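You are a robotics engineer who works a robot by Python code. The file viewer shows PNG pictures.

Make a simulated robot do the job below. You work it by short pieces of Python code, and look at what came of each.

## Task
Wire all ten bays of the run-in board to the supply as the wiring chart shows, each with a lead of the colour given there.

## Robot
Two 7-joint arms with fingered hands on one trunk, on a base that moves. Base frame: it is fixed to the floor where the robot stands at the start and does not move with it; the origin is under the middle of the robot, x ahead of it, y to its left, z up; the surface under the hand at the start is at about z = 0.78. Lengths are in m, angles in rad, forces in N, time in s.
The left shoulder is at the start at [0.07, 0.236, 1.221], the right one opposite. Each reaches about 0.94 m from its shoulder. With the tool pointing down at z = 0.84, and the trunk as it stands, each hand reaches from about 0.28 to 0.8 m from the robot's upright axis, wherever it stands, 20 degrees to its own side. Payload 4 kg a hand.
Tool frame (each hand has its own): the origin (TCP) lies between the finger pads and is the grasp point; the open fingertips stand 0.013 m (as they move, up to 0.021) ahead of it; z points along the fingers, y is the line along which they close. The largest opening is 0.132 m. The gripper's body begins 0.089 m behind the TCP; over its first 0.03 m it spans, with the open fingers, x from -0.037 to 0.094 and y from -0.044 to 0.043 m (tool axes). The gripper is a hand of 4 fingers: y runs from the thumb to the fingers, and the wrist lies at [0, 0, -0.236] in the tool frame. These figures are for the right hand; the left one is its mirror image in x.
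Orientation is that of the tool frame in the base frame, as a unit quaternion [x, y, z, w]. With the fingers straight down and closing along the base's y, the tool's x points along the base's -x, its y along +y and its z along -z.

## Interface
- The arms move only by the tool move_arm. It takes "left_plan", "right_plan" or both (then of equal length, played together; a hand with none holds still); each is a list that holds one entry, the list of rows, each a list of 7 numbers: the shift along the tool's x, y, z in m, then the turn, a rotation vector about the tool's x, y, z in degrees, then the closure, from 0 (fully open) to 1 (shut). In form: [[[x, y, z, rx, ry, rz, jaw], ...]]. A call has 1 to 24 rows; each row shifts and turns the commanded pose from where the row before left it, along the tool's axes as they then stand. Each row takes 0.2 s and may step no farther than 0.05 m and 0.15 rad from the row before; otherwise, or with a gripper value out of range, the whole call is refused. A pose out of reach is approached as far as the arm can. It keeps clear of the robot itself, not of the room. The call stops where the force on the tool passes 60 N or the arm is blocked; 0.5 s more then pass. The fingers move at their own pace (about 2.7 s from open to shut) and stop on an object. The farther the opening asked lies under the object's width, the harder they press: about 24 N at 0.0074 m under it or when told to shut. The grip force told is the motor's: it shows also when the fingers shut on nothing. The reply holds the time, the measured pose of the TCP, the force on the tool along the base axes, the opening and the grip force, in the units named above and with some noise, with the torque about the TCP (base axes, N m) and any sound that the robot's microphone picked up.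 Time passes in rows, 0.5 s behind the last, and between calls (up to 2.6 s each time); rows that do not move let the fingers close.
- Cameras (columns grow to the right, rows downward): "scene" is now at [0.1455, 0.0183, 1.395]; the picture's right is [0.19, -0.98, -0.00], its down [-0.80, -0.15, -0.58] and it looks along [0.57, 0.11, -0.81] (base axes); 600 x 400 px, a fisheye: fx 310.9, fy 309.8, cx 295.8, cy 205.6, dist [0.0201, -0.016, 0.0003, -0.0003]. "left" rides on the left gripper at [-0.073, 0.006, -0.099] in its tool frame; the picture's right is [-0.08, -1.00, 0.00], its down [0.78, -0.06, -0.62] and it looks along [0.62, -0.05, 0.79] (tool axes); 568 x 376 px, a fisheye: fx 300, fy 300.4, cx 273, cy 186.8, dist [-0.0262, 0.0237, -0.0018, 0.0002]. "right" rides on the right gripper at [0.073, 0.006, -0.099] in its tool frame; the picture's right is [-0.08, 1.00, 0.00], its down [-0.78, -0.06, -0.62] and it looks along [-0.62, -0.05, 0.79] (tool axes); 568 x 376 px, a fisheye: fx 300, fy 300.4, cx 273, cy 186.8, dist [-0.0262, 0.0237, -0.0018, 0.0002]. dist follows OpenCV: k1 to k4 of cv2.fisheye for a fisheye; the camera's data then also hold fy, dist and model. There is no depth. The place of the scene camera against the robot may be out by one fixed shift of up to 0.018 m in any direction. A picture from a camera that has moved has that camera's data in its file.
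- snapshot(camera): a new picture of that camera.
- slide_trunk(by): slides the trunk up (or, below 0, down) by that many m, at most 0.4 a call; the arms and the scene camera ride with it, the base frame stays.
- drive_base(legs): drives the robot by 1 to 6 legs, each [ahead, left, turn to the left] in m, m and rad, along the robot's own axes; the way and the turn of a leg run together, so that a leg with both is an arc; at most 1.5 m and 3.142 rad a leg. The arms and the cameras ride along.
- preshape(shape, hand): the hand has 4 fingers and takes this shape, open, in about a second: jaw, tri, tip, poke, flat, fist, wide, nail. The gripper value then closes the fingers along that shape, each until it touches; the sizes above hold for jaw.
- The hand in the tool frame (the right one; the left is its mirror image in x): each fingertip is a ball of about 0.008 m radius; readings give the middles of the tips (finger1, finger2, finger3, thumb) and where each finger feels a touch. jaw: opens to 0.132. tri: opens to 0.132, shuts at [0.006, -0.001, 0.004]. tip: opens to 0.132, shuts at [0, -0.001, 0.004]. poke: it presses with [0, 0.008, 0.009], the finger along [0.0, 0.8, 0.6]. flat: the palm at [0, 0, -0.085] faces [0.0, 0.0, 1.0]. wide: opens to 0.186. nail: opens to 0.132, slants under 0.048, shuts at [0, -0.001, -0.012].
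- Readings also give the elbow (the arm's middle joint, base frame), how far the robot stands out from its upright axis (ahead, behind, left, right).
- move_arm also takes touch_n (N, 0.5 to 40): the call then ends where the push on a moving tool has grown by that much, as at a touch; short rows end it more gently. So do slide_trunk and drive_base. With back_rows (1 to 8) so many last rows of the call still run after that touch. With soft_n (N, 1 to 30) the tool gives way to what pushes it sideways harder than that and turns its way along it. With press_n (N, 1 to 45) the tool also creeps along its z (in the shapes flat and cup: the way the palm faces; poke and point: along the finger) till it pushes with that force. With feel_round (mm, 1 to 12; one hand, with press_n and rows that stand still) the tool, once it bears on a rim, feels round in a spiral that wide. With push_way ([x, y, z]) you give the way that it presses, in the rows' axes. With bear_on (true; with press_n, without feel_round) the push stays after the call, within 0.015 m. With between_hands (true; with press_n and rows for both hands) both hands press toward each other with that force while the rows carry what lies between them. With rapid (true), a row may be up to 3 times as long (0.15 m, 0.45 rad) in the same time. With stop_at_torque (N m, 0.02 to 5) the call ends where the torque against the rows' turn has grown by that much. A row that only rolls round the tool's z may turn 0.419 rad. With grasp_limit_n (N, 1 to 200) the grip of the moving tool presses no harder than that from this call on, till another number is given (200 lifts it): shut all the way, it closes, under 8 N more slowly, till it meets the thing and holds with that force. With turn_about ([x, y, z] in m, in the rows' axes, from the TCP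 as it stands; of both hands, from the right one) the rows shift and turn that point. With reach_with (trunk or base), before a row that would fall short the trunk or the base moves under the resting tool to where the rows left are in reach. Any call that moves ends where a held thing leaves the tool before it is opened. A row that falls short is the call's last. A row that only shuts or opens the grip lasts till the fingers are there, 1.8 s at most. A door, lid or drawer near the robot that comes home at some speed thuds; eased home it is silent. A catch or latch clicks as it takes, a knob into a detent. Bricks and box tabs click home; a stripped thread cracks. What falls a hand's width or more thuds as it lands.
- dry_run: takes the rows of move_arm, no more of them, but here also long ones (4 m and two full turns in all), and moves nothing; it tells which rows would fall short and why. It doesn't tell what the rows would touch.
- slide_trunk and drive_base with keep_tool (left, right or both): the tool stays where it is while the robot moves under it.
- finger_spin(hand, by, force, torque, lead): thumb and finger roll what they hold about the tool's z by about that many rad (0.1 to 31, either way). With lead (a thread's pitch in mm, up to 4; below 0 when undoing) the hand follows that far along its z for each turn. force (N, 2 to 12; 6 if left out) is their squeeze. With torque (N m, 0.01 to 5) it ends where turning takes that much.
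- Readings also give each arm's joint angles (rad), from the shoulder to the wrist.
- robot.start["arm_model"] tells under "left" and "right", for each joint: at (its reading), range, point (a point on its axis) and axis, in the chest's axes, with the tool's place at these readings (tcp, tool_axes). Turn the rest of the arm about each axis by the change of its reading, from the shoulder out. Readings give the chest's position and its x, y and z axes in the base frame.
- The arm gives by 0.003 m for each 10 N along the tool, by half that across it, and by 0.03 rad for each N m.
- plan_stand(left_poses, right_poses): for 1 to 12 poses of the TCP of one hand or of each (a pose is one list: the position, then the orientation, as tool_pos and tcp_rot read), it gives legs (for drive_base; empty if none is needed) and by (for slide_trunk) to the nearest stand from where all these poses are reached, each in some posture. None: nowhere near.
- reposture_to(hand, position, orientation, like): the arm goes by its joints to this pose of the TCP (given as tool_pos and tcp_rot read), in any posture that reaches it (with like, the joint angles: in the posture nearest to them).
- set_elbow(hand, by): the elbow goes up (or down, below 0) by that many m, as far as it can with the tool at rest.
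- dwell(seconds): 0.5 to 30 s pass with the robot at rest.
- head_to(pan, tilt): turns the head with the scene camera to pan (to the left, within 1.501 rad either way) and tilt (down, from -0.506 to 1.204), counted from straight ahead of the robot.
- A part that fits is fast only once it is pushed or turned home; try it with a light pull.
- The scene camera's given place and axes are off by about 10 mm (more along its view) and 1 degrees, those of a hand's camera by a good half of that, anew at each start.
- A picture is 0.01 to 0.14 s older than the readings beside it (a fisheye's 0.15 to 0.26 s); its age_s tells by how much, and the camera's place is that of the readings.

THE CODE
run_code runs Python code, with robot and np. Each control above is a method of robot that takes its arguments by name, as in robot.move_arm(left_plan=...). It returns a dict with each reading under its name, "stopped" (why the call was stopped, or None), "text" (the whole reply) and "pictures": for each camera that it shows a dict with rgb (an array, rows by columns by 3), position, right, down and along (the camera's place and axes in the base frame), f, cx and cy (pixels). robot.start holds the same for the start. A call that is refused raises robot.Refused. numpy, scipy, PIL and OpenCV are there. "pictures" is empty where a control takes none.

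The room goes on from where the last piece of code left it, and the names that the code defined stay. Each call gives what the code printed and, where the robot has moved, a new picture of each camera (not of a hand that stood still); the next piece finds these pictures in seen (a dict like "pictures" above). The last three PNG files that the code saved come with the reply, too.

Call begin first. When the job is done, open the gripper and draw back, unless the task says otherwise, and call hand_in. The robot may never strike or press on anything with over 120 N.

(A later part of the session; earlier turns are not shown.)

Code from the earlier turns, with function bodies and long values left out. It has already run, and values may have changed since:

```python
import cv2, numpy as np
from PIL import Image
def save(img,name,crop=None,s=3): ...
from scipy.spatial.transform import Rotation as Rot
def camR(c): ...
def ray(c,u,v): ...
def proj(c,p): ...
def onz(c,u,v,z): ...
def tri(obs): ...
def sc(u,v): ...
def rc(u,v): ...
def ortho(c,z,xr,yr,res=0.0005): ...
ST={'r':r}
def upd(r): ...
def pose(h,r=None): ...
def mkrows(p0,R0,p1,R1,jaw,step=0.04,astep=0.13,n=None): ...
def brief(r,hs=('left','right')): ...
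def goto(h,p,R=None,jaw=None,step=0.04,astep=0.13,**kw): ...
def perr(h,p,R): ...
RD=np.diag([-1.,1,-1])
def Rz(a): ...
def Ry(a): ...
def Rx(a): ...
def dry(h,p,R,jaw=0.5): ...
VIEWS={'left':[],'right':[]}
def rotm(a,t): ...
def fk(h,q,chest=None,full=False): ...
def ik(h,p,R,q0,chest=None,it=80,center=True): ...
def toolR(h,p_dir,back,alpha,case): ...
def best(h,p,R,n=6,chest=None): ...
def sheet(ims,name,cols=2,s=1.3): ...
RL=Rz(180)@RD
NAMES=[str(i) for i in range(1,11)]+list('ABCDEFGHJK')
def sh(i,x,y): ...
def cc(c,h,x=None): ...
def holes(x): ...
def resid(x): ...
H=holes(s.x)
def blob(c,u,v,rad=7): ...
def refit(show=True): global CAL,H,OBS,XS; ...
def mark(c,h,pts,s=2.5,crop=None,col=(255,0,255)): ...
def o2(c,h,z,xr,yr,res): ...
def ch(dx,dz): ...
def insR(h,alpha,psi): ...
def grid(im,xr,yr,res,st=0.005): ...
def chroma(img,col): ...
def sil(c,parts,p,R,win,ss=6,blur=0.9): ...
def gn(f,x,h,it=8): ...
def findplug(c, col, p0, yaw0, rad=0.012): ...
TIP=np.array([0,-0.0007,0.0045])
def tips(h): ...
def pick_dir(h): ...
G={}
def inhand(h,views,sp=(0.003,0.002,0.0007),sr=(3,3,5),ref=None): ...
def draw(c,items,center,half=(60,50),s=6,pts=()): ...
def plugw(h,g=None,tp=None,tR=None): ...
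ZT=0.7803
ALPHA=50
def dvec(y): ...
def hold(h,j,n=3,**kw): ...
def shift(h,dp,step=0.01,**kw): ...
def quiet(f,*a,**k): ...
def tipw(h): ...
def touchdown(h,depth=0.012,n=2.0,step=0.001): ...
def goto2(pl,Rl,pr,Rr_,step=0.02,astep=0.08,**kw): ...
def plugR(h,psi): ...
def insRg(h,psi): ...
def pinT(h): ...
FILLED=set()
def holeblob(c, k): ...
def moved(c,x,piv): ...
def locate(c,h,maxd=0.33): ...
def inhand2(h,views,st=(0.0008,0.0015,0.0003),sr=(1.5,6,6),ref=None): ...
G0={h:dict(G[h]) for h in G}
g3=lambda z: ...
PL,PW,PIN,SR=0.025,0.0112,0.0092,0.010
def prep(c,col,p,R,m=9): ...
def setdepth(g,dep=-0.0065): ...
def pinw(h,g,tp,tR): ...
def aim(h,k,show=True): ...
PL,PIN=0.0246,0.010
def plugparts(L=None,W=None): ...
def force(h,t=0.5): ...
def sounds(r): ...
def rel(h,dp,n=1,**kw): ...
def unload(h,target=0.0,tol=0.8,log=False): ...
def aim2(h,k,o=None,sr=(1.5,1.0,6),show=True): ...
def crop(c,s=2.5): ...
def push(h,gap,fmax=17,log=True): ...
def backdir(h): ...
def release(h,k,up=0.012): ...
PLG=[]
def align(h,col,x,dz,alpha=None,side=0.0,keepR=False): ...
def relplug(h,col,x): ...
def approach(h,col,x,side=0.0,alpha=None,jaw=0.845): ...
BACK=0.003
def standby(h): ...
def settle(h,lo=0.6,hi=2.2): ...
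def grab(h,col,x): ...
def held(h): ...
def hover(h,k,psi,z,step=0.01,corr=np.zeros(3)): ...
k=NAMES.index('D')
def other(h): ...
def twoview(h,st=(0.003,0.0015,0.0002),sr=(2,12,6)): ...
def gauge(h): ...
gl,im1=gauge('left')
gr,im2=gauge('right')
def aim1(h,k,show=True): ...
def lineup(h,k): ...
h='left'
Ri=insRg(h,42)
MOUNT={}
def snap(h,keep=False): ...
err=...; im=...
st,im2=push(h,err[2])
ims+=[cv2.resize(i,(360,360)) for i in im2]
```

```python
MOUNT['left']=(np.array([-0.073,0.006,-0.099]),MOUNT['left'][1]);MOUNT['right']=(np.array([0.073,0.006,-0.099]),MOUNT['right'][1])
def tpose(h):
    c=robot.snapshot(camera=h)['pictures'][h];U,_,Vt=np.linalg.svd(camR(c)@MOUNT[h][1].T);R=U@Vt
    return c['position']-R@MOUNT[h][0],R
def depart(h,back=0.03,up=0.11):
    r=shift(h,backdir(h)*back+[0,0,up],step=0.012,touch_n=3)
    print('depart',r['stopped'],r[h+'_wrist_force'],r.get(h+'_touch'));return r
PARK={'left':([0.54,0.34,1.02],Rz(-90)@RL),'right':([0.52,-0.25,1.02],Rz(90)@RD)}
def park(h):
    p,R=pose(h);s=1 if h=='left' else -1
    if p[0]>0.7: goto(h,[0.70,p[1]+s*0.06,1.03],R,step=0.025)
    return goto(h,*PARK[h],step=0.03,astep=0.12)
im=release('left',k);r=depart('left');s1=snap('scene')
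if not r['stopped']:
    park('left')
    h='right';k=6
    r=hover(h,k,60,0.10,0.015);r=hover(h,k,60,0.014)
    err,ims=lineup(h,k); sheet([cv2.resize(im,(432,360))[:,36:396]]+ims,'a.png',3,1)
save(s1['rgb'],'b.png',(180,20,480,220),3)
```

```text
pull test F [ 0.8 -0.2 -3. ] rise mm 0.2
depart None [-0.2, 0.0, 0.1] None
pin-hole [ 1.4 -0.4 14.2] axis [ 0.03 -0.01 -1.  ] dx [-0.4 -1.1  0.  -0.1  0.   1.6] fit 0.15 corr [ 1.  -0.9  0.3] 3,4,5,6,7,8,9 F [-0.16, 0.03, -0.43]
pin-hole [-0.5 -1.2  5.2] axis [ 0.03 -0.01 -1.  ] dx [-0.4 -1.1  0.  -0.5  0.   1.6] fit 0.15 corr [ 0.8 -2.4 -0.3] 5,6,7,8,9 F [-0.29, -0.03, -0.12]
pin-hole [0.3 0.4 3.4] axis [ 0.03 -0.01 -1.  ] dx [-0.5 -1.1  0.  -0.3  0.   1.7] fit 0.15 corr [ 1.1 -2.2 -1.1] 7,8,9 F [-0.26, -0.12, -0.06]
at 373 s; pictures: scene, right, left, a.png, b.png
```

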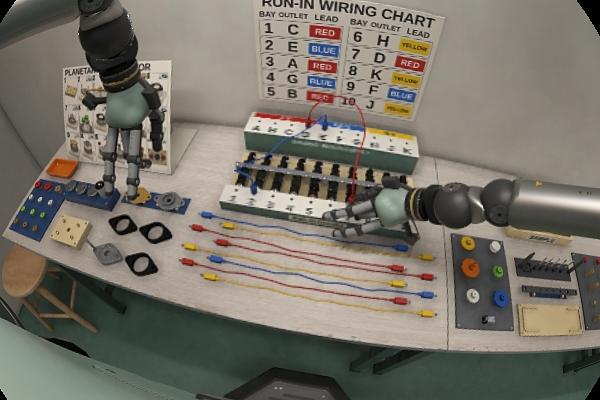

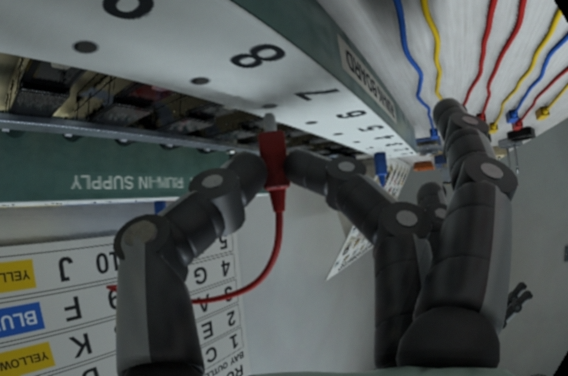

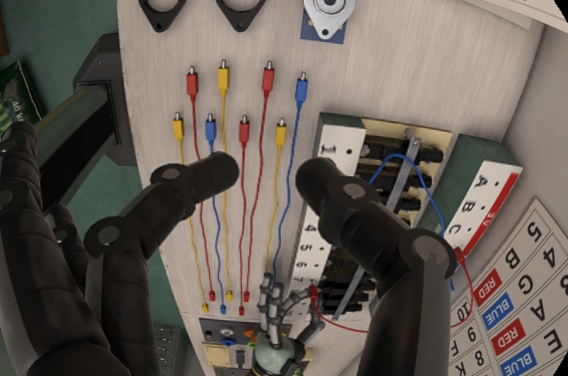

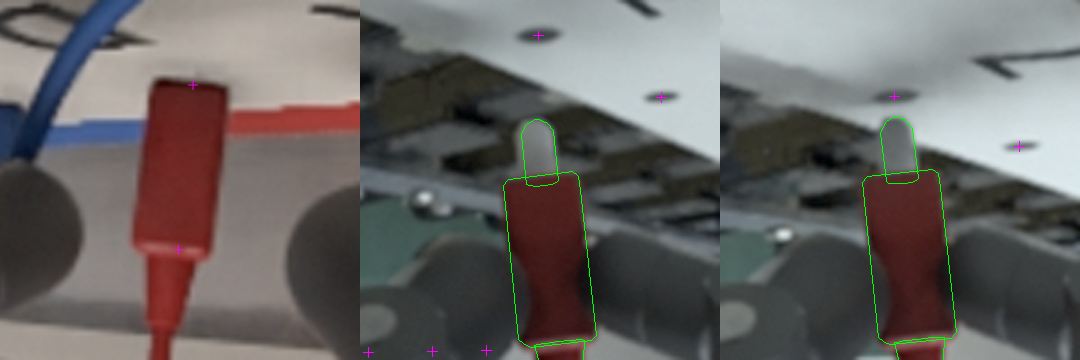

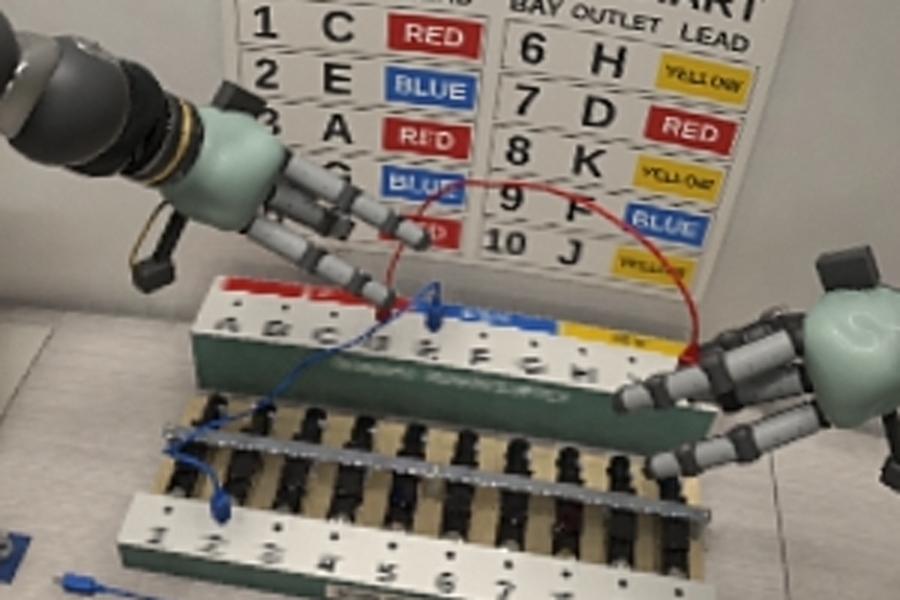

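```python
def push(h,gap,fmax=18,log=True):
    z0=tpose(h)[0][2];L=[];ims=[];F0=force(h);st='?'
    if gap>0.0015: rel(h,[0,0,-(gap-0.0005)],2)
    for i in range(26):
        r=rel(h,[0,0,-0.0018],1);F=force(h)-F0;d=(z0-tpose(h)[0][2]-gap)*1000;L.append('%.1f/%.1f'%(d,F[2]))
        if F[2]>3.8 and not ims: ims.append(crop(snap(h,False)))
        if F[2]>4.5 and d<1.2 or F[2]>7.5 and d<2.4: st='miss';break
        if np.hypot(F[0],F[1])>9: st='side';break
        if F[2]>14 and d>8.5: st='seated';break
        if F[2]>fmax: st='stuck';break
        if d>13.5: st='overrun';break
    ims.append(crop(snap(h,False)))
    if log: print(st,' '.join(L),'F',F.round(1),'w',ST['r'][h+'_width'],ST['r'].get(h+'_touch'))
    return st,[cv2.resize(i,(360,360)) for i in ims]
def finish(h,k,err,dopark=True):
    st,ims=push(h,err[2])
    if st=='seated':
        ims.append(cv2.resize(release(h,k),(432,360))[:,36:396]);r=depart(h)
        if r['stopped']: st='caught'
        elif dopark: park(h)
    return st,ims
st,ims=finish(h,k,err);sheet(ims,'a.png',3,1)
```

```text
seated 2.0/1.0 3.2/1.9 4.8/4.0 5.5/4.8 6.8/7.0 7.6/9.2 8.4/11.3 10.9/9.3 11.4/11.7 12.3/13.1 12.5/15.2 F [ 0.  -2.6 15.2] w 0.0073 [None, [-0.0005, 0.0067, 0.0042], None, [-0.0003, -0.006, 0.0022]]
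pull test F [ 1.5 -0.6 -2.4] rise mm 2.7
depart None [0.5, 0.5, 0.5] None
at 411 s; pictures: scene, right, a.png
```

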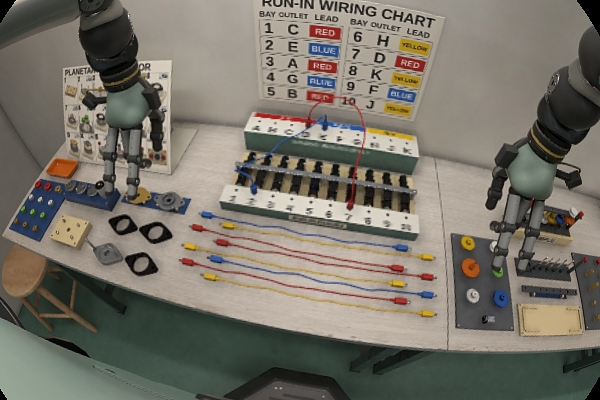

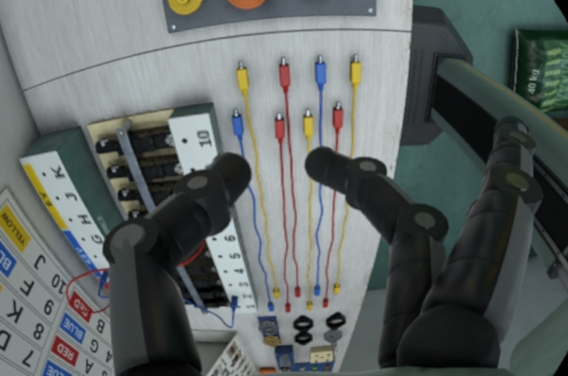

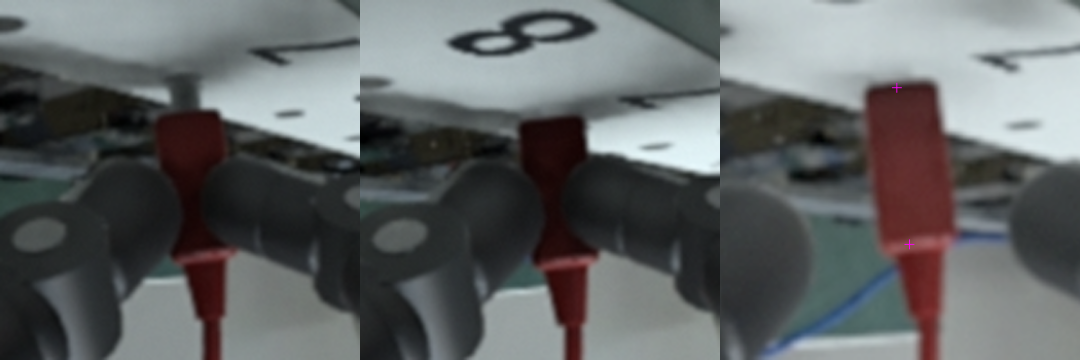

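```python
def relook(L_):
    for h in('left','right'):
        c=snap(h);x,e=findplug(cc(c,h),L_['col'],L_[h],L_[h][2],0.009);print(h,x,round(e,2));L_[h]=x
def approach(h,col,x,side=0.0,alpha=None,jaw=0.845):
    d=dvec(x[2]);R=toolR(h,d,[0,0,1],alpha or ALPHA,'B');pc=np.array([x[0],x[1],ZT+0.012])-BACK*d
    r=goto(h,pc-R@TIP+[0,0,0.08],R,jaw=0.7,step=0.03,astep=0.12)
    r=goto(h,pc-R@TIP+[0,0,0.03],R,step=0.02)
    e_=perr(h,pc-R@TIP+[0,0,0.03],R)
    if np.abs(e_[0]).max()>7 or np.abs(e_[1]).max()>2: print('FELL SHORT',e_,r['text'].split('\n')[-1]); return None
    x,e=align(h,col,x,0.02,alpha,side)
    hold(h,jaw,3)
    for i in range(4):
        x,e,g,c=relplug(h,col,x);p,R=c['tp'],c['tR']
        dp=np.r_[x[:2],ZT+0.0118+0.007]-BACK*dvec(x[2])+side*R[:,1]-(p+R@TIP)
        if np.linalg.norm(dp[:2])<0.0011 and abs(dp[2])<0.003: break
        rel(h,dp,2)
    r=touchdown(h,0.013);print('touch',bool(r['stopped']),r[h+'_wrist_force'],r.get(h+'_touch'),'tips z',tipw(h)[:,2])
    return x
def relplug(h,col,x):
    c=snap(h); x,e=findplug(cc(c,h),col,x,x[2],0.008); p,R=c['tp'],c['tR']
    g=dict(col=col,R=R.T@Rz(x[2]),p=R.T@(np.r_[x[:2],ZT+PW/2]-p))
    return x,e,g,c
L_=PLG[2];relook(L_)
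h='right';x=approach(h,'red',L_[h],side=0.0,alpha=53,jaw=0.875)
c=snap(h);save(c['rgb'],'a.png',(140,60,568,280),2.5)
```

```text
left [ 0.4483  0.2928 91.7183] 0.2
right [  0.4493  -0.156  -91.4302] 0.15
touch True [0.2, -0.2, -0.9] None tips z [0.8201 0.7923 0.7923 0.7934]
at 437 s; pictures: scene, right, a.png
```

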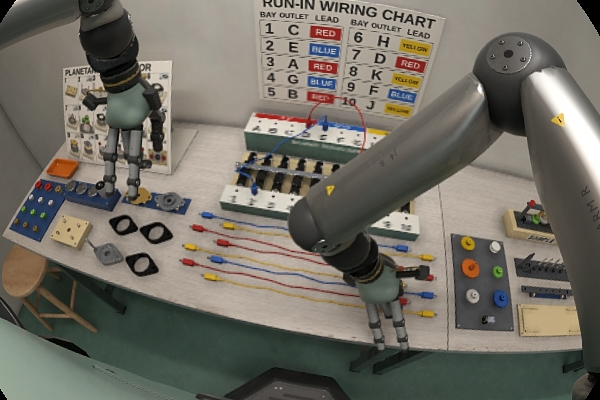

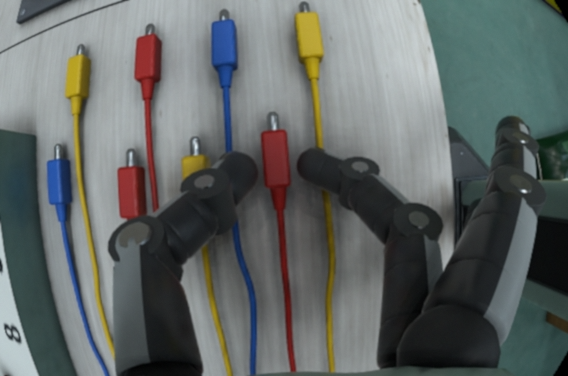

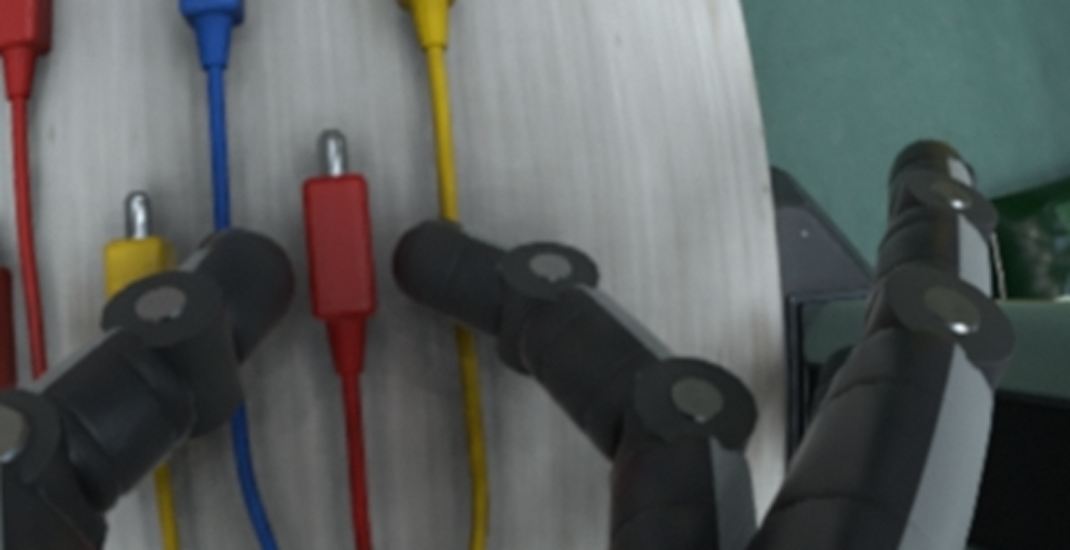

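```python
def grab(h,col,x,pre=0.902):
    r=hold(h,pre,3); F=settle(h)
    x,e,g,c=relplug(h,col,x); im0=crop(c,3)
    print('2nd',F,ST['r'].get(h+'_touch'),'pinch z',round((c['tp']+c['tR']@TIP)[2],4))
    print('plug rel. to pinch mm',(g['R'].T@(g['p']-TIP)*1000).round(1),'fit',round(e,2))
    r=hold(h,1.0,4,grasp_limit_n=6); print('closed w',r[h+'_width'],'g',r[h+'_finger_force'],'F',r[h+'_mean force'],r.get(h+'_touch'))
    r=shift(h,[0,0,0.018],step=0.004)
    r=hold(h,1.0,4,grasp_limit_n=22); print('lifted w',r[h+'_width'],'g',r[h+'_finger_force'],r.get(h+'_touch'))
    q=g['R'].T@(g['p']-TIP);q[1]=0;q[2]=-0.0065;g['p']=TIP+g['R']@q;G0[h]=g
    c=snap(h);g2,dx,e=inhand2(h,[(cc(c,h),c['tp'],c['tR'])],st=(0.003,0.002,0.0001),sr=(1,0.5,6));G0[h]=g2;G[h]=g2;print('inhand',dx.round(1),round(e,2))
    return np.hstack([im0,draw(cc(c,h),[plugw(h,None,c['tp'],c['tR'])],plugw(h)[0],(70,70),3)])
im=grab(h,'red',x);Image.fromarray(im).save('a.png');print(held(h))
```

```text
2nd [ 0.57 -0.45  2.02] [None, None, None, [-0.0057, -0.0183, 0.015]] pinch z 0.7911
plug rel. to pinch mm [ 4.  -1.  -5.2] fit 0.07
closed w 0.0095 g 5.9 F [0.33, -0.26, 3.13] [None, [0.0, 0.0053, 0.0053], [-0.0264, 0.0912, 0.0006], [-0.001, -0.0074, 0.0063]]
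lifted w 0.0091 g 10.0 [None, [0.0012, 0.0063, 0.0044], None, [-0.0002, -0.0064, 0.0027]]
inhand [-0.1 -0.4  0.  -3.4 -0.   0.6] 0.1
True
at 451 s; pictures: scene, right, a.png
```

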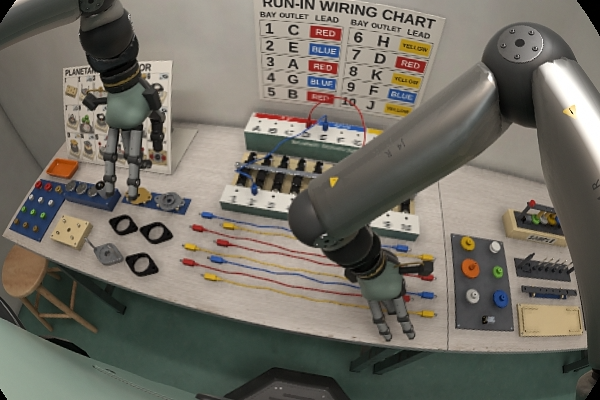

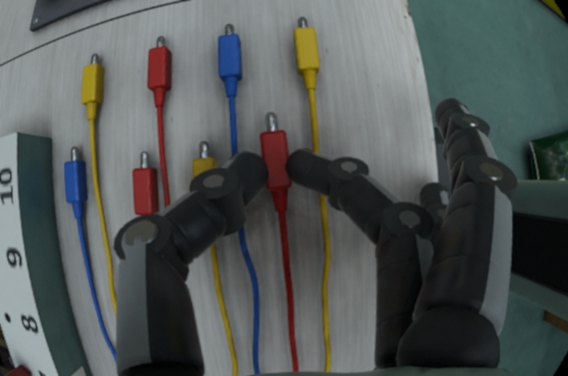

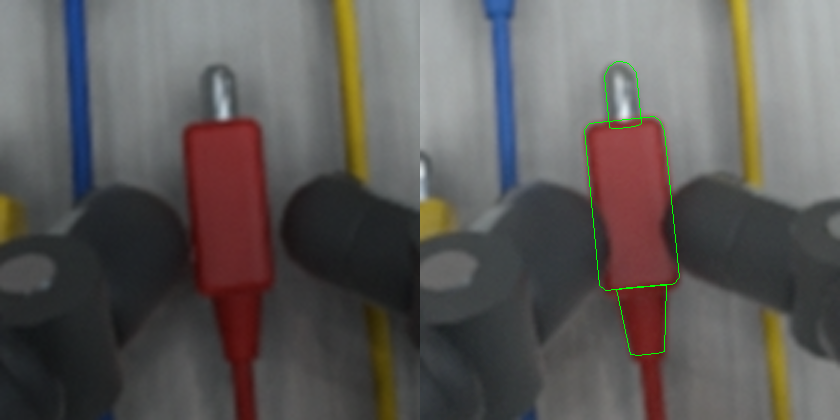

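```python
def lift_and_gauge(first):
    goto2([0.49,0.24,0.99],None,[0.49,-0.13,0.99],None)
    goto2([0.60,0.22,1.07],insRg('left',55),[0.60,-0.12,1.07],insRg('right',55))
    if not(held('left') and held('right')): print('LOST');return None
    ims=[]
    for h in (other(first),first):
        s=1 if h=='left' else -1;o=other(h);y0=0.04
        P_={h:[0.72,y0+s*0.08,1.07],o:[0.68,y0-s*0.085,1.125]};R_={h:insRg(h,45),o:insRg(o,66)}
        goto2(P_['left'],R_['left'],P_['right'],R_['right'])
        g,im=twoview(h);G0[h]=g;G[h]=dict(g);ims.append(cv2.resize(im,None,fx=.75,fy=.75,interpolation=cv2.INTER_AREA))
    return np.hstack(ims)
standby('right')
h='left';x=approach(h,'red',L_[h],alpha=53)
im=grab(h,'red',x);Image.fromarray(im).save('a.png');print(held('left'),held('right'))
if held('left') and held('right'):
    standby('left');im=lift_and_gauge('left');Image.fromarray(im).save('b.png');brief(ST['r'])
```

```text
touch True [-0.1, 0.4, 0.5] None tips z [0.8182 0.7912 0.7899 0.7928]
2nd [ 0.53 -0.63  2.05] [None, None, None, [0.0061, -0.0179, 0.014]] pinch z 0.7922
plug rel. to pinch mm [ 3.   0.2 -6.3] fit 0.09
closed w 0.0094 g 6.2 F [0.35, -0.11, 2.93] [None, [0.0006, 0.0045, 0.0054], [0.0263, 0.092, -0.0005], [0.0013, -0.0088, 0.0065]]
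lifted w 0.0081 g 9.3 [None, [-0.0005, 0.0053, 0.0048], None, [-0.0001, -0.0061, 0.004]]
inhand [-0.   0.3  0.1 -0.3 -0.1 -1.2] 0.12
True True
right twoview [ 0.4  0.8  0.  -1.8 -0.9  1.6 -0.5  1.2] fit 0.24
left twoview [-0.1 -0.1  0.   0.1  0.9 -0.1  0.3  1.1] fit 0.17
left p [0.7205 0.1203 1.0698] F [-0.34, 0.02, -0.14] w 0.0077 g 9.9 q [2.009, 0.958, -2.04, 1.951, -0.463, 0.0, 0.265]
right p [ 0.6785 -0.0453  1.1252] F [-0.08, -0.37, -0.06] w 0.007 g 9.8 q [2.087, 0.862, -1.991, 1.939, -0.457, 0.227, 0.262]
at 507 s; pictures: scene, right, left, a.png, b.png
```

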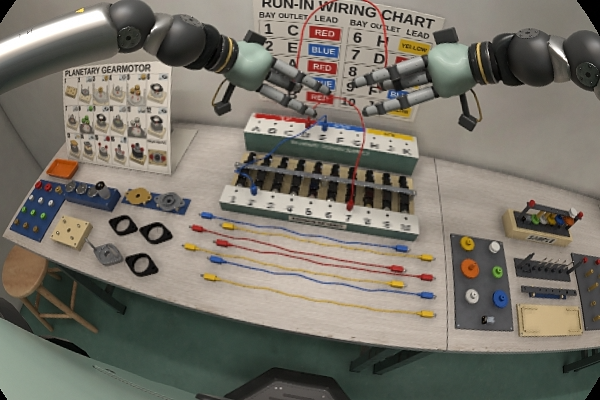

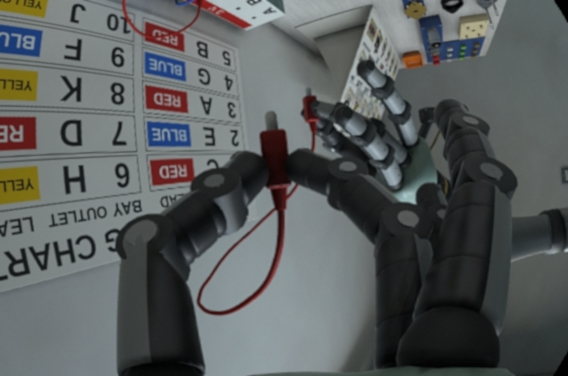

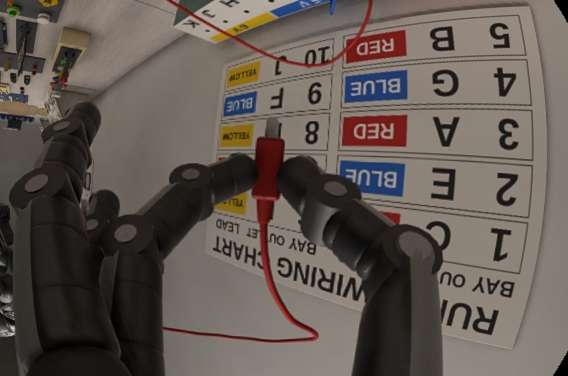

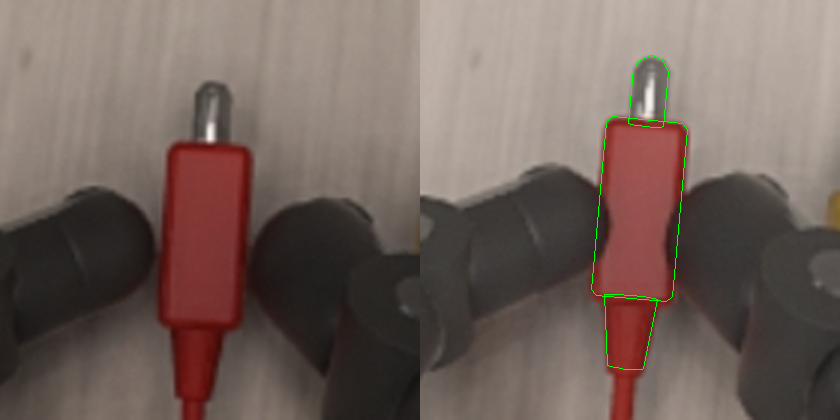

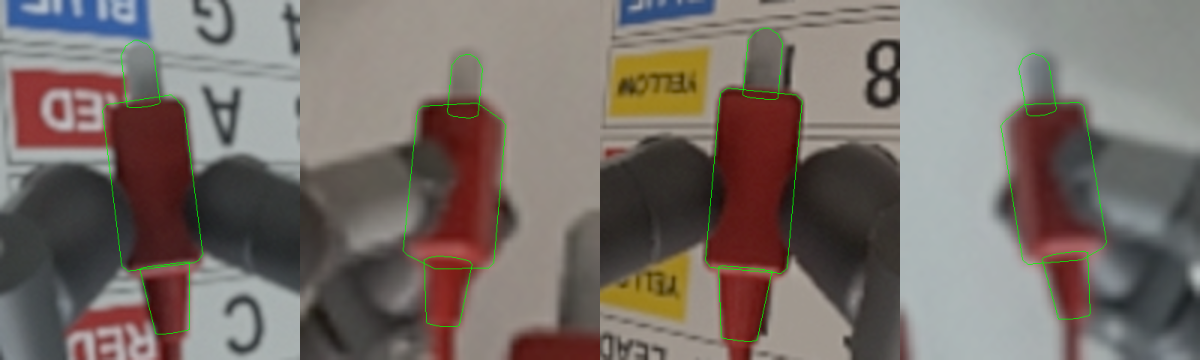

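```python
def over(h,k,psi,wait,ztop=0.16):
    o=other(h);Ri=insRg(h,psi);P_={h:H[k]+[0,0,ztop]-Ri@pinT(h),o:np.array(wait)};R_={h:Ri,o:insRg(o,62)}
    r=goto2(P_['left'],R_['left'],P_['right'],R_['right'])
    return down(h,k,psi)
def down(h,k,psi):
    Ri=insRg(h,psi)
    r=goto(h,H[k]+[0,0,0.015]-Ri@pinT(h),Ri,step=0.005,astep=0.05,touch_n=3)
    print('down',r[h+'_wrist_force'],r.get(h+'_touch'),held(h));return r
h='left';k=NAMES.index('C')
r=over(h,k,42,[0.66,-0.04,1.08])
if not r['stopped']:
    err,ims=lineup(h,k);sheet(ims,'a.png',2,1)
```

```text
down [0.8, -0.3, -0.7] [None, [-0.0003, 0.0062, 0.0053], None, [-0.0005, -0.0061, 0.0041]] True
pin-hole [-0.8  2.7 12.4] axis [-0.  0. -1.] dx [-0.4 -0.2  0.  -0.   0.  -0.4] fit 0.25 corr [-1.6 -0.2 -1.2] A,B,C F [-0.31, -0.31, -0.2]
pin-hole [ 0.4 -0.1  5.8] axis [ 0.    0.01 -1.  ] dx [-0.5 -0.2  0.  -0.   0.  -0.5] fit 0.18 corr [-0.2  1.  -1. ] A,C F [-0.04, -0.13, -0.08]
at 523 s; pictures: scene, right, left, a.png
```

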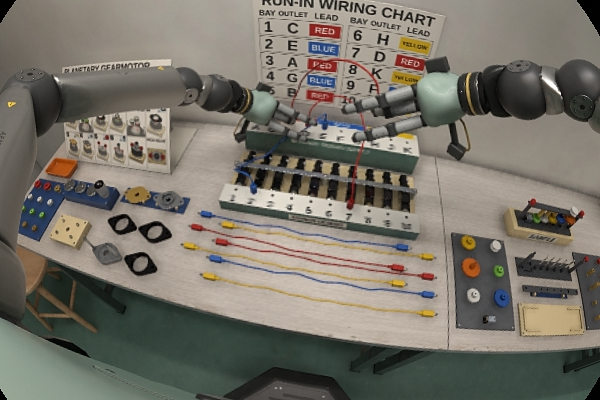

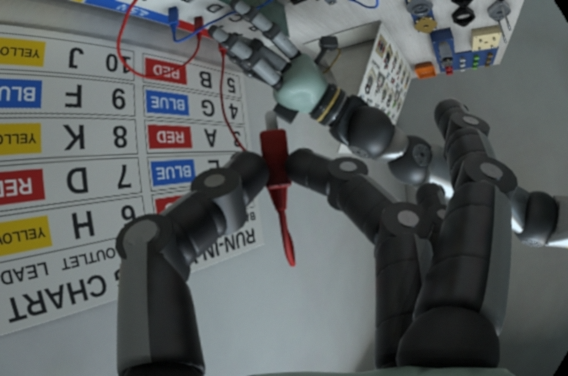

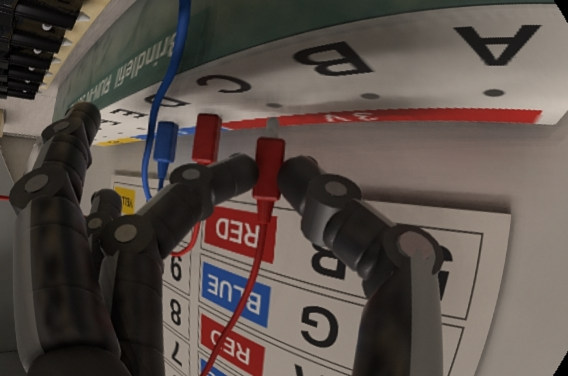

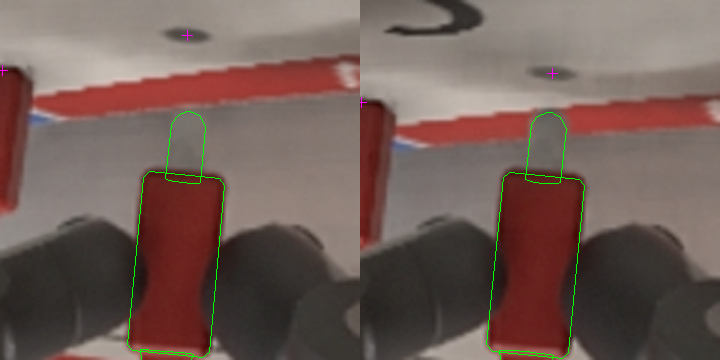

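```python
st,ims=finish(h,k,err);sheet(ims,'a.png',3,1)
if st=='seated':
    h='right';k=0;Ri=insRg(h,66)
    r=goto(h,[0.60,0.12,1.04],Ri,step=0.02)
    r=hover(h,k,66,0.12,0.015);r=down(h,k,66)
    if not r['stopped']:
        err,ims=lineup(h,k);sheet(ims,'b.png',2,1)
```

```text
seated 1.2/1.2 3.2/2.1 2.8/3.9 3.8/5.0 5.3/6.5 6.8/8.3 7.2/10.4 7.9/12.2 11.5/8.3 11.3/10.0 11.5/12.1 12.7/14.8 F [-1.8  2.9 14.8] w 0.0089 [None, [0.0005, 0.0055, 0.0046], None, [0.0005, -0.0063, 0.0035]]
pull test F [ 1.2  0.4 -3.1] rise mm 1.6
depart None [0.3, 0.0, -0.4] None
down [-0.4, 0.9, 0.4] [None, [-0.0004, 0.0047, 0.0057], None, [0.0001, -0.0061, 0.0039]] True
pin-hole [ 0.  -0.2 14.4] axis [-0.04  0.01 -1.  ] dx [-0.4 -0.6  0.   0.4  0.  -2. ] fit 0.18 corr [ 0.1 -1.1 -0.1] 1,3 F [0.26, 0.04, 0.32]
pin-hole [ 0.2 -0.5  4.8] axis [-0.03  0.01 -1.  ] dx [-0.6 -0.5  0.   0.2  0.  -1.8] fit 0.16 corr [ 1.1 -1.8 -0.9] 1,3 F [-0.11, 0.08, 0.09]
at 582 s; pictures: scene, right, left, a.png, b.png
```

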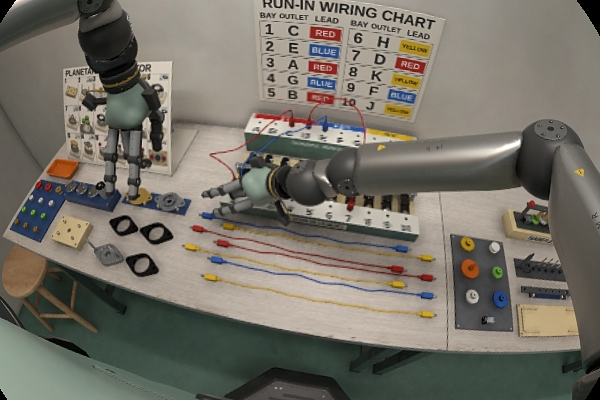

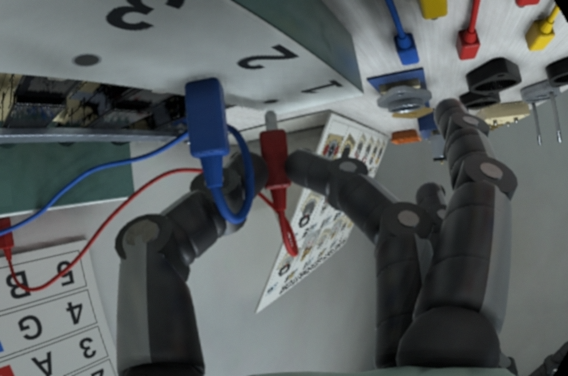

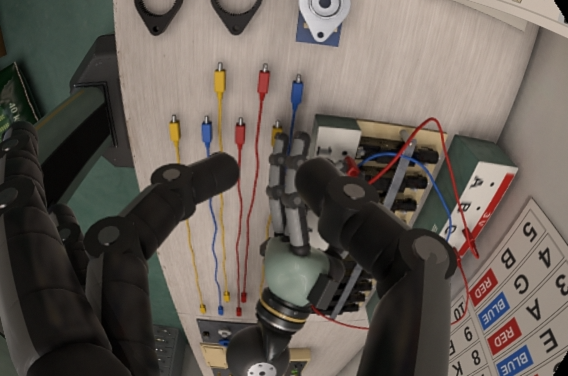

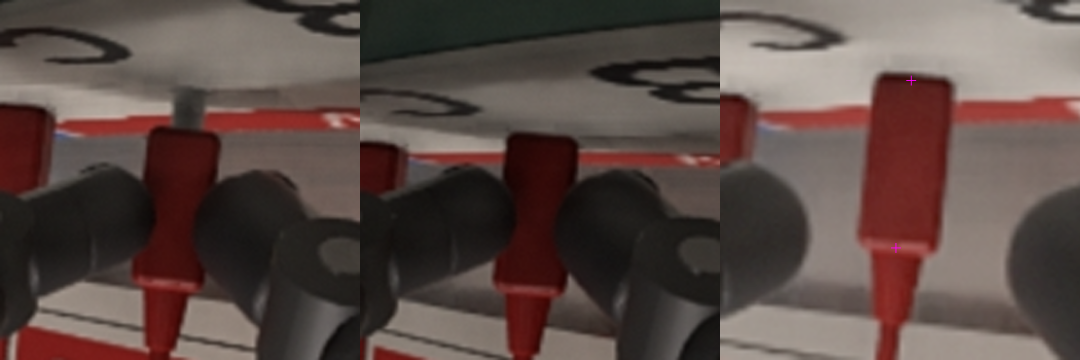

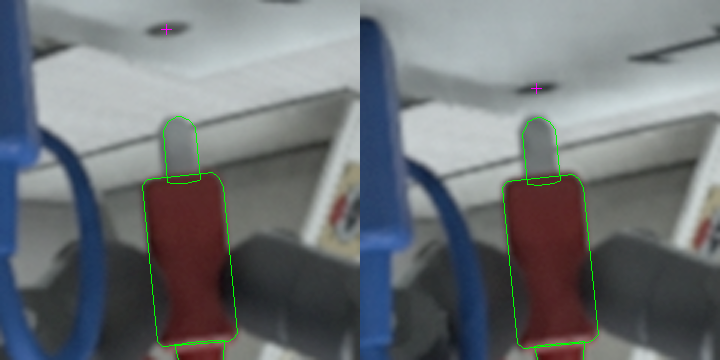

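```python
def release(h,k,tight=False):
    z1=tpose(h)[0][2]
    F=force(h)
    for i in range(16):
        if F[2]<-0.8: break
        rel(h,[np.clip(F[0]*0.00015,-.001,.001),np.clip(F[1]*0.00015,-.001,.001),np.clip((F[2]+1.0)*0.00045,0.0005,0.006)],2);F=force(h)
    print('pull test F',F.round(1),'rise mm',round((tpose(h)[0][2]-z1)*1000,1))
    rel(h,[0,0,np.clip((F[2]-1.0)*0.0004,-0.003,0)],1)
    r=hold(h,0.85 if tight else 0.83,4); FILLED.add(k)
    r=shift(h,backdir(h)*(0.006 if tight else 0.03)+[0,0,0.02 if tight else 0.012],step=0.006,touch_n=3)
    c=snap(h);a=locate(c,h)
    im=draw(a[0],[],H[k]+[0,0,0.015],(60,60),3,[H[k],H[k]+[0,0,PL]])
    if tight and not r['stopped']: r=shift(h,backdir(h)*0.01+[0,0,0.04],step=0.008,touch_n=3)
    return im,r
def finish(h,k,err,tight=False,dopark=True):
    st,ims=push(h,err[2])
    if st=='seated':
        im,r=release(h,k,tight);ims.append(im)
        if not r['stopped']: r=depart(h,0.03,0.09 if tight else 0.12)
        if r['stopped']: st='caught'
        elif dopark: park(h)
    return st,ims
st,ims=finish(h,k,err,True);sheet(ims,'a.png',3,1)
s1=snap('scene');save(s1['rgb'],'b.png',(170,60,450,330),3.5)
```

```text
seated 2.3/1.6 3.6/2.5 3.1/4.1 4.8/6.0 5.1/7.9 6.1/9.4 5.9/11.1 9.2/9.8 9.7/12.5 11.8/14.3 F [ 0.6 -1.  14.3] w 0.0087 [None, [0.0004, 0.0064, 0.004], None, [-0.0001, -0.006, 0.0026]]
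pull test F [ 0.6  1.5 -0.8] rise mm 1.9
depart None [0.3, -0.6, 0.7] None
at 619 s; pictures: scene, right, a.png, b.png
```

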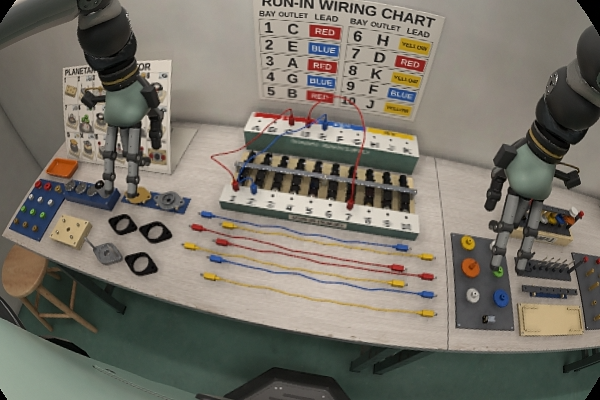

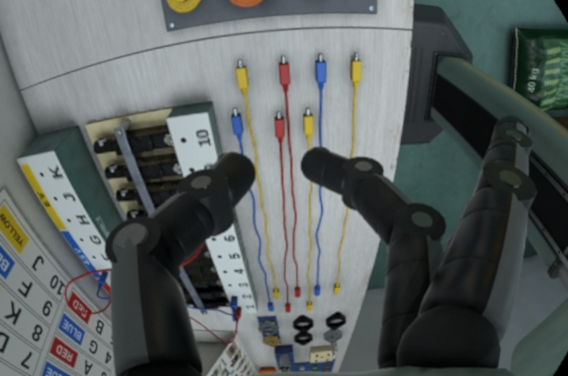

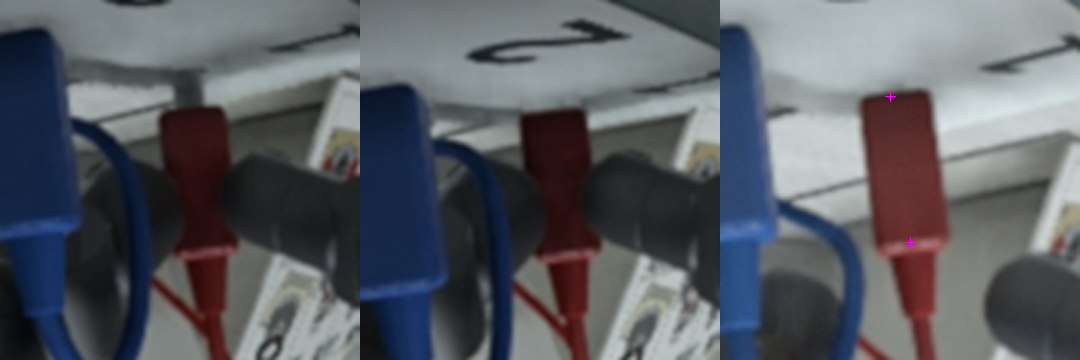

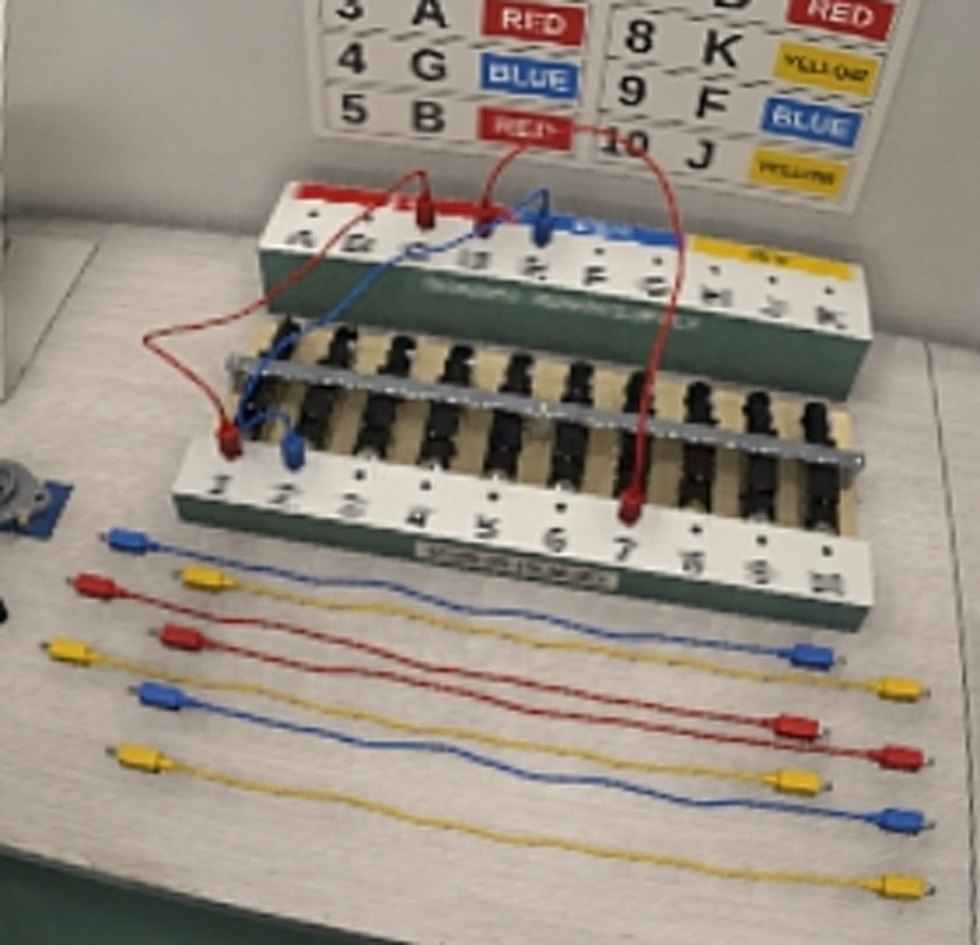

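```python
def fine(h,col,x,dz,side=0.0,tol=0.0011):
    for i in range(4):
        x,e,g,c=relplug(h,col,x);p,R=c['tp'],c['tR']
        dp=np.r_[x[:2],ZT+0.0118+dz]-BACK*dvec(x[2])+side*R[:,1]-(p+R@TIP)
        if np.linalg.norm(dp[:2])<tol and abs(dp[2])<max(0.0015,dz*0.4): break
        rel(h,dp,2)
    return x
def approach(h,col,x,side=0.0,alpha=None,jaw=0.845,nud=0.0):
    d=dvec(x[2]);R=toolR(h,d,[0,0,1],alpha or ALPHA,'B');pc=np.array([x[0],x[1],ZT+0.012])-BACK*d
    r=goto(h,pc-R@TIP+[0,0,0.08],R,jaw=0.7,step=0.03,astep=0.12)
    r=goto(h,pc-R@TIP+[0,0,0.03],R,step=0.02)
    e_=perr(h,pc-R@TIP+[0,0,0.03],R)
    if np.abs(e_[0]).max()>7 or np.abs(e_[1]).max()>2: print('FELL SHORT',e_,r['text'].split('\n')[-1]); return None
    x,e=align(h,col,x,0.02,alpha,side)
    hold(h,jaw,3)
    x=fine(h,col,x,0.007,side)
    if nud:
        yv=pose(h)[1][:,1]
        r=quiet(rel,h,[0,0,-0.004]-dvec(x[2])*0.002,4,touch_n=1.5)
        if r['stopped']: rel(h,[0,0,0.0008])
        rel(h,yv*nud,6);rel(h,[0,0,0.004],2)
        x0=x.copy();x[:2]+=yv[:2]*(nud-0.003)
        x,e=align(h,col,x,0.008,alpha,side);print('nudged',x0,'->',x,round(e,2))
        x=fine(h,col,x,0.007,side)
    r=touchdown(h,0.013);print('touch',bool(r['stopped']),r[h+'_wrist_force'],r.get(h+'_touch'),'tips z',tipw(h)[:,2])
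    return x
L_=PLG[3];relook(L_)
h='left';x=approach(h,'blue',L_[h],side=0.001,alpha=53,jaw=0.865,nud=0.012)
c=snap(h);save(c['rgb'],'a.png',(0,60,428,280),2.5)
```

```text
left [ 0.4709  0.2329 90.7652] 0.15
right [  0.471   -0.216  -91.3068] 0.13
nudged [ 0.4721  0.2347 90.0196] -> [ 0.4621  0.2351 92.1322] 0.08
touch True [0.4, 0.9, 1.8] [None, [0.0038, 0.0299, 0.0016], None, [0.0058, -0.0208, 0.0147]] tips z [0.8189 0.7922 0.7919 0.7928]
at 657 s; pictures: scene, left, a.png
```

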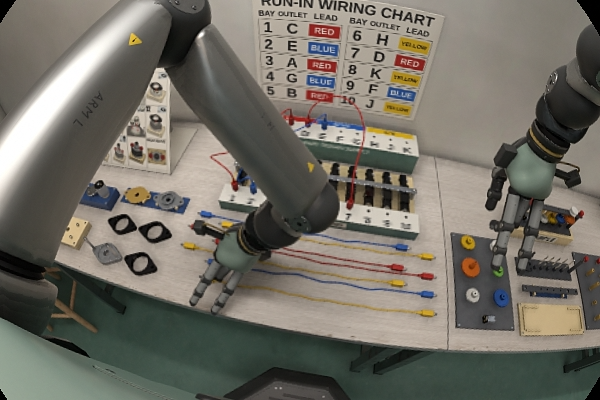

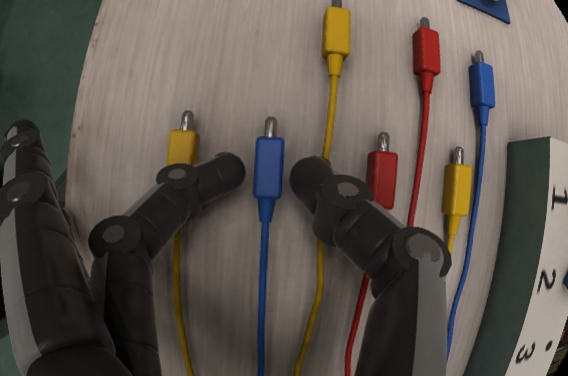

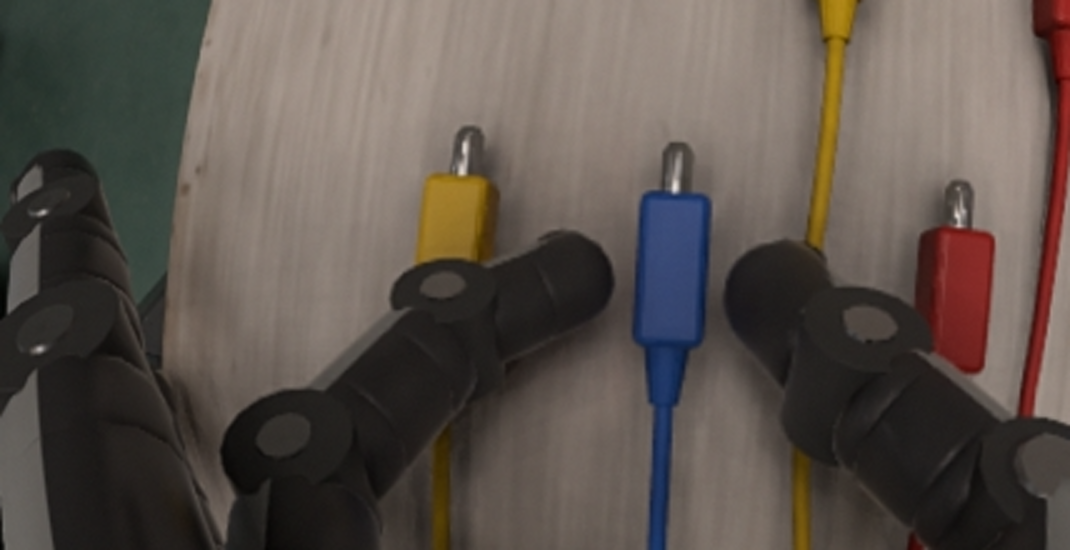

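```python
im=grab(h,'blue',x);ims=[im]
if held('left'):
    standby('left')
    h='right';x=approach(h,'blue',L_[h],alpha=53,jaw=0.86)
    ims.append(grab(h,'blue',x))
sheet(ims,'a.png',2,0.8)
print(held('left'),held('right'))
if held('left') and held('right'):
    standby('right');im=lift_and_gauge('right');Image.fromarray(im).save('b.png')
```

```text
2nd [0.48 0.27 3.59] [None, None, None, [0.0056, -0.0184, 0.0149]] pinch z 0.7914
plug rel. to pinch mm [ 3.   0.1 -5.5] fit 0.1
closed w 0.0067 g 6.7 F [0.32, -0.31, 2.49] [None, [0.0, 0.0058, 0.0053], [0.0269, 0.0939, 0.0001], [0.0017, -0.0077, 0.0055]]
lifted w 0.007 g 9.6 [None, [0.0001, 0.0062, 0.0047], None, [-0.0001, -0.0061, 0.004]]
inhand [-0.2  0.2  0.2 -0.3 -0.  -2.4] 0.12
touch True [0.0, 1.1, -0.6] None tips z [0.8154 0.7902 0.7875 0.7904]
2nd [-0.11  0.21  1.5 ] [None, [0.0, 0.0058, 0.0049], None, [-0.0002, -0.0063, 0.0042]] pinch z 0.7913
plug rel. to pinch mm [ 4.  -1.1 -5.4] fit 0.08
closed w 0.0086 g 5.2 F [-0.41, -0.09, 1.13] [None, [-0.0001, 0.0061, 0.0054], [-0.0276, 0.0929, 0.0011], [0.0, -0.0055, 0.0048]]
lifted w 0.009 g 21.7 [None, [-0.0002, 0.0059, 0.0039], None, [0.0001, -0.0061, 0.0037]]
inhand [-0.1 -1.4  0.   0.2 -0.1  0.4] 0.16
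True True
left twoview [-0.1 -0.2  0.1 -0.8  1.9  0.1  4.3  1. ] fit 0.19
right twoview [-0.2 -0.5  0.1  1.4  0.5  0.9  0.4  0.8] fit 0.19
at 724 s; pictures: scene, right, left, a.png, b.png
```

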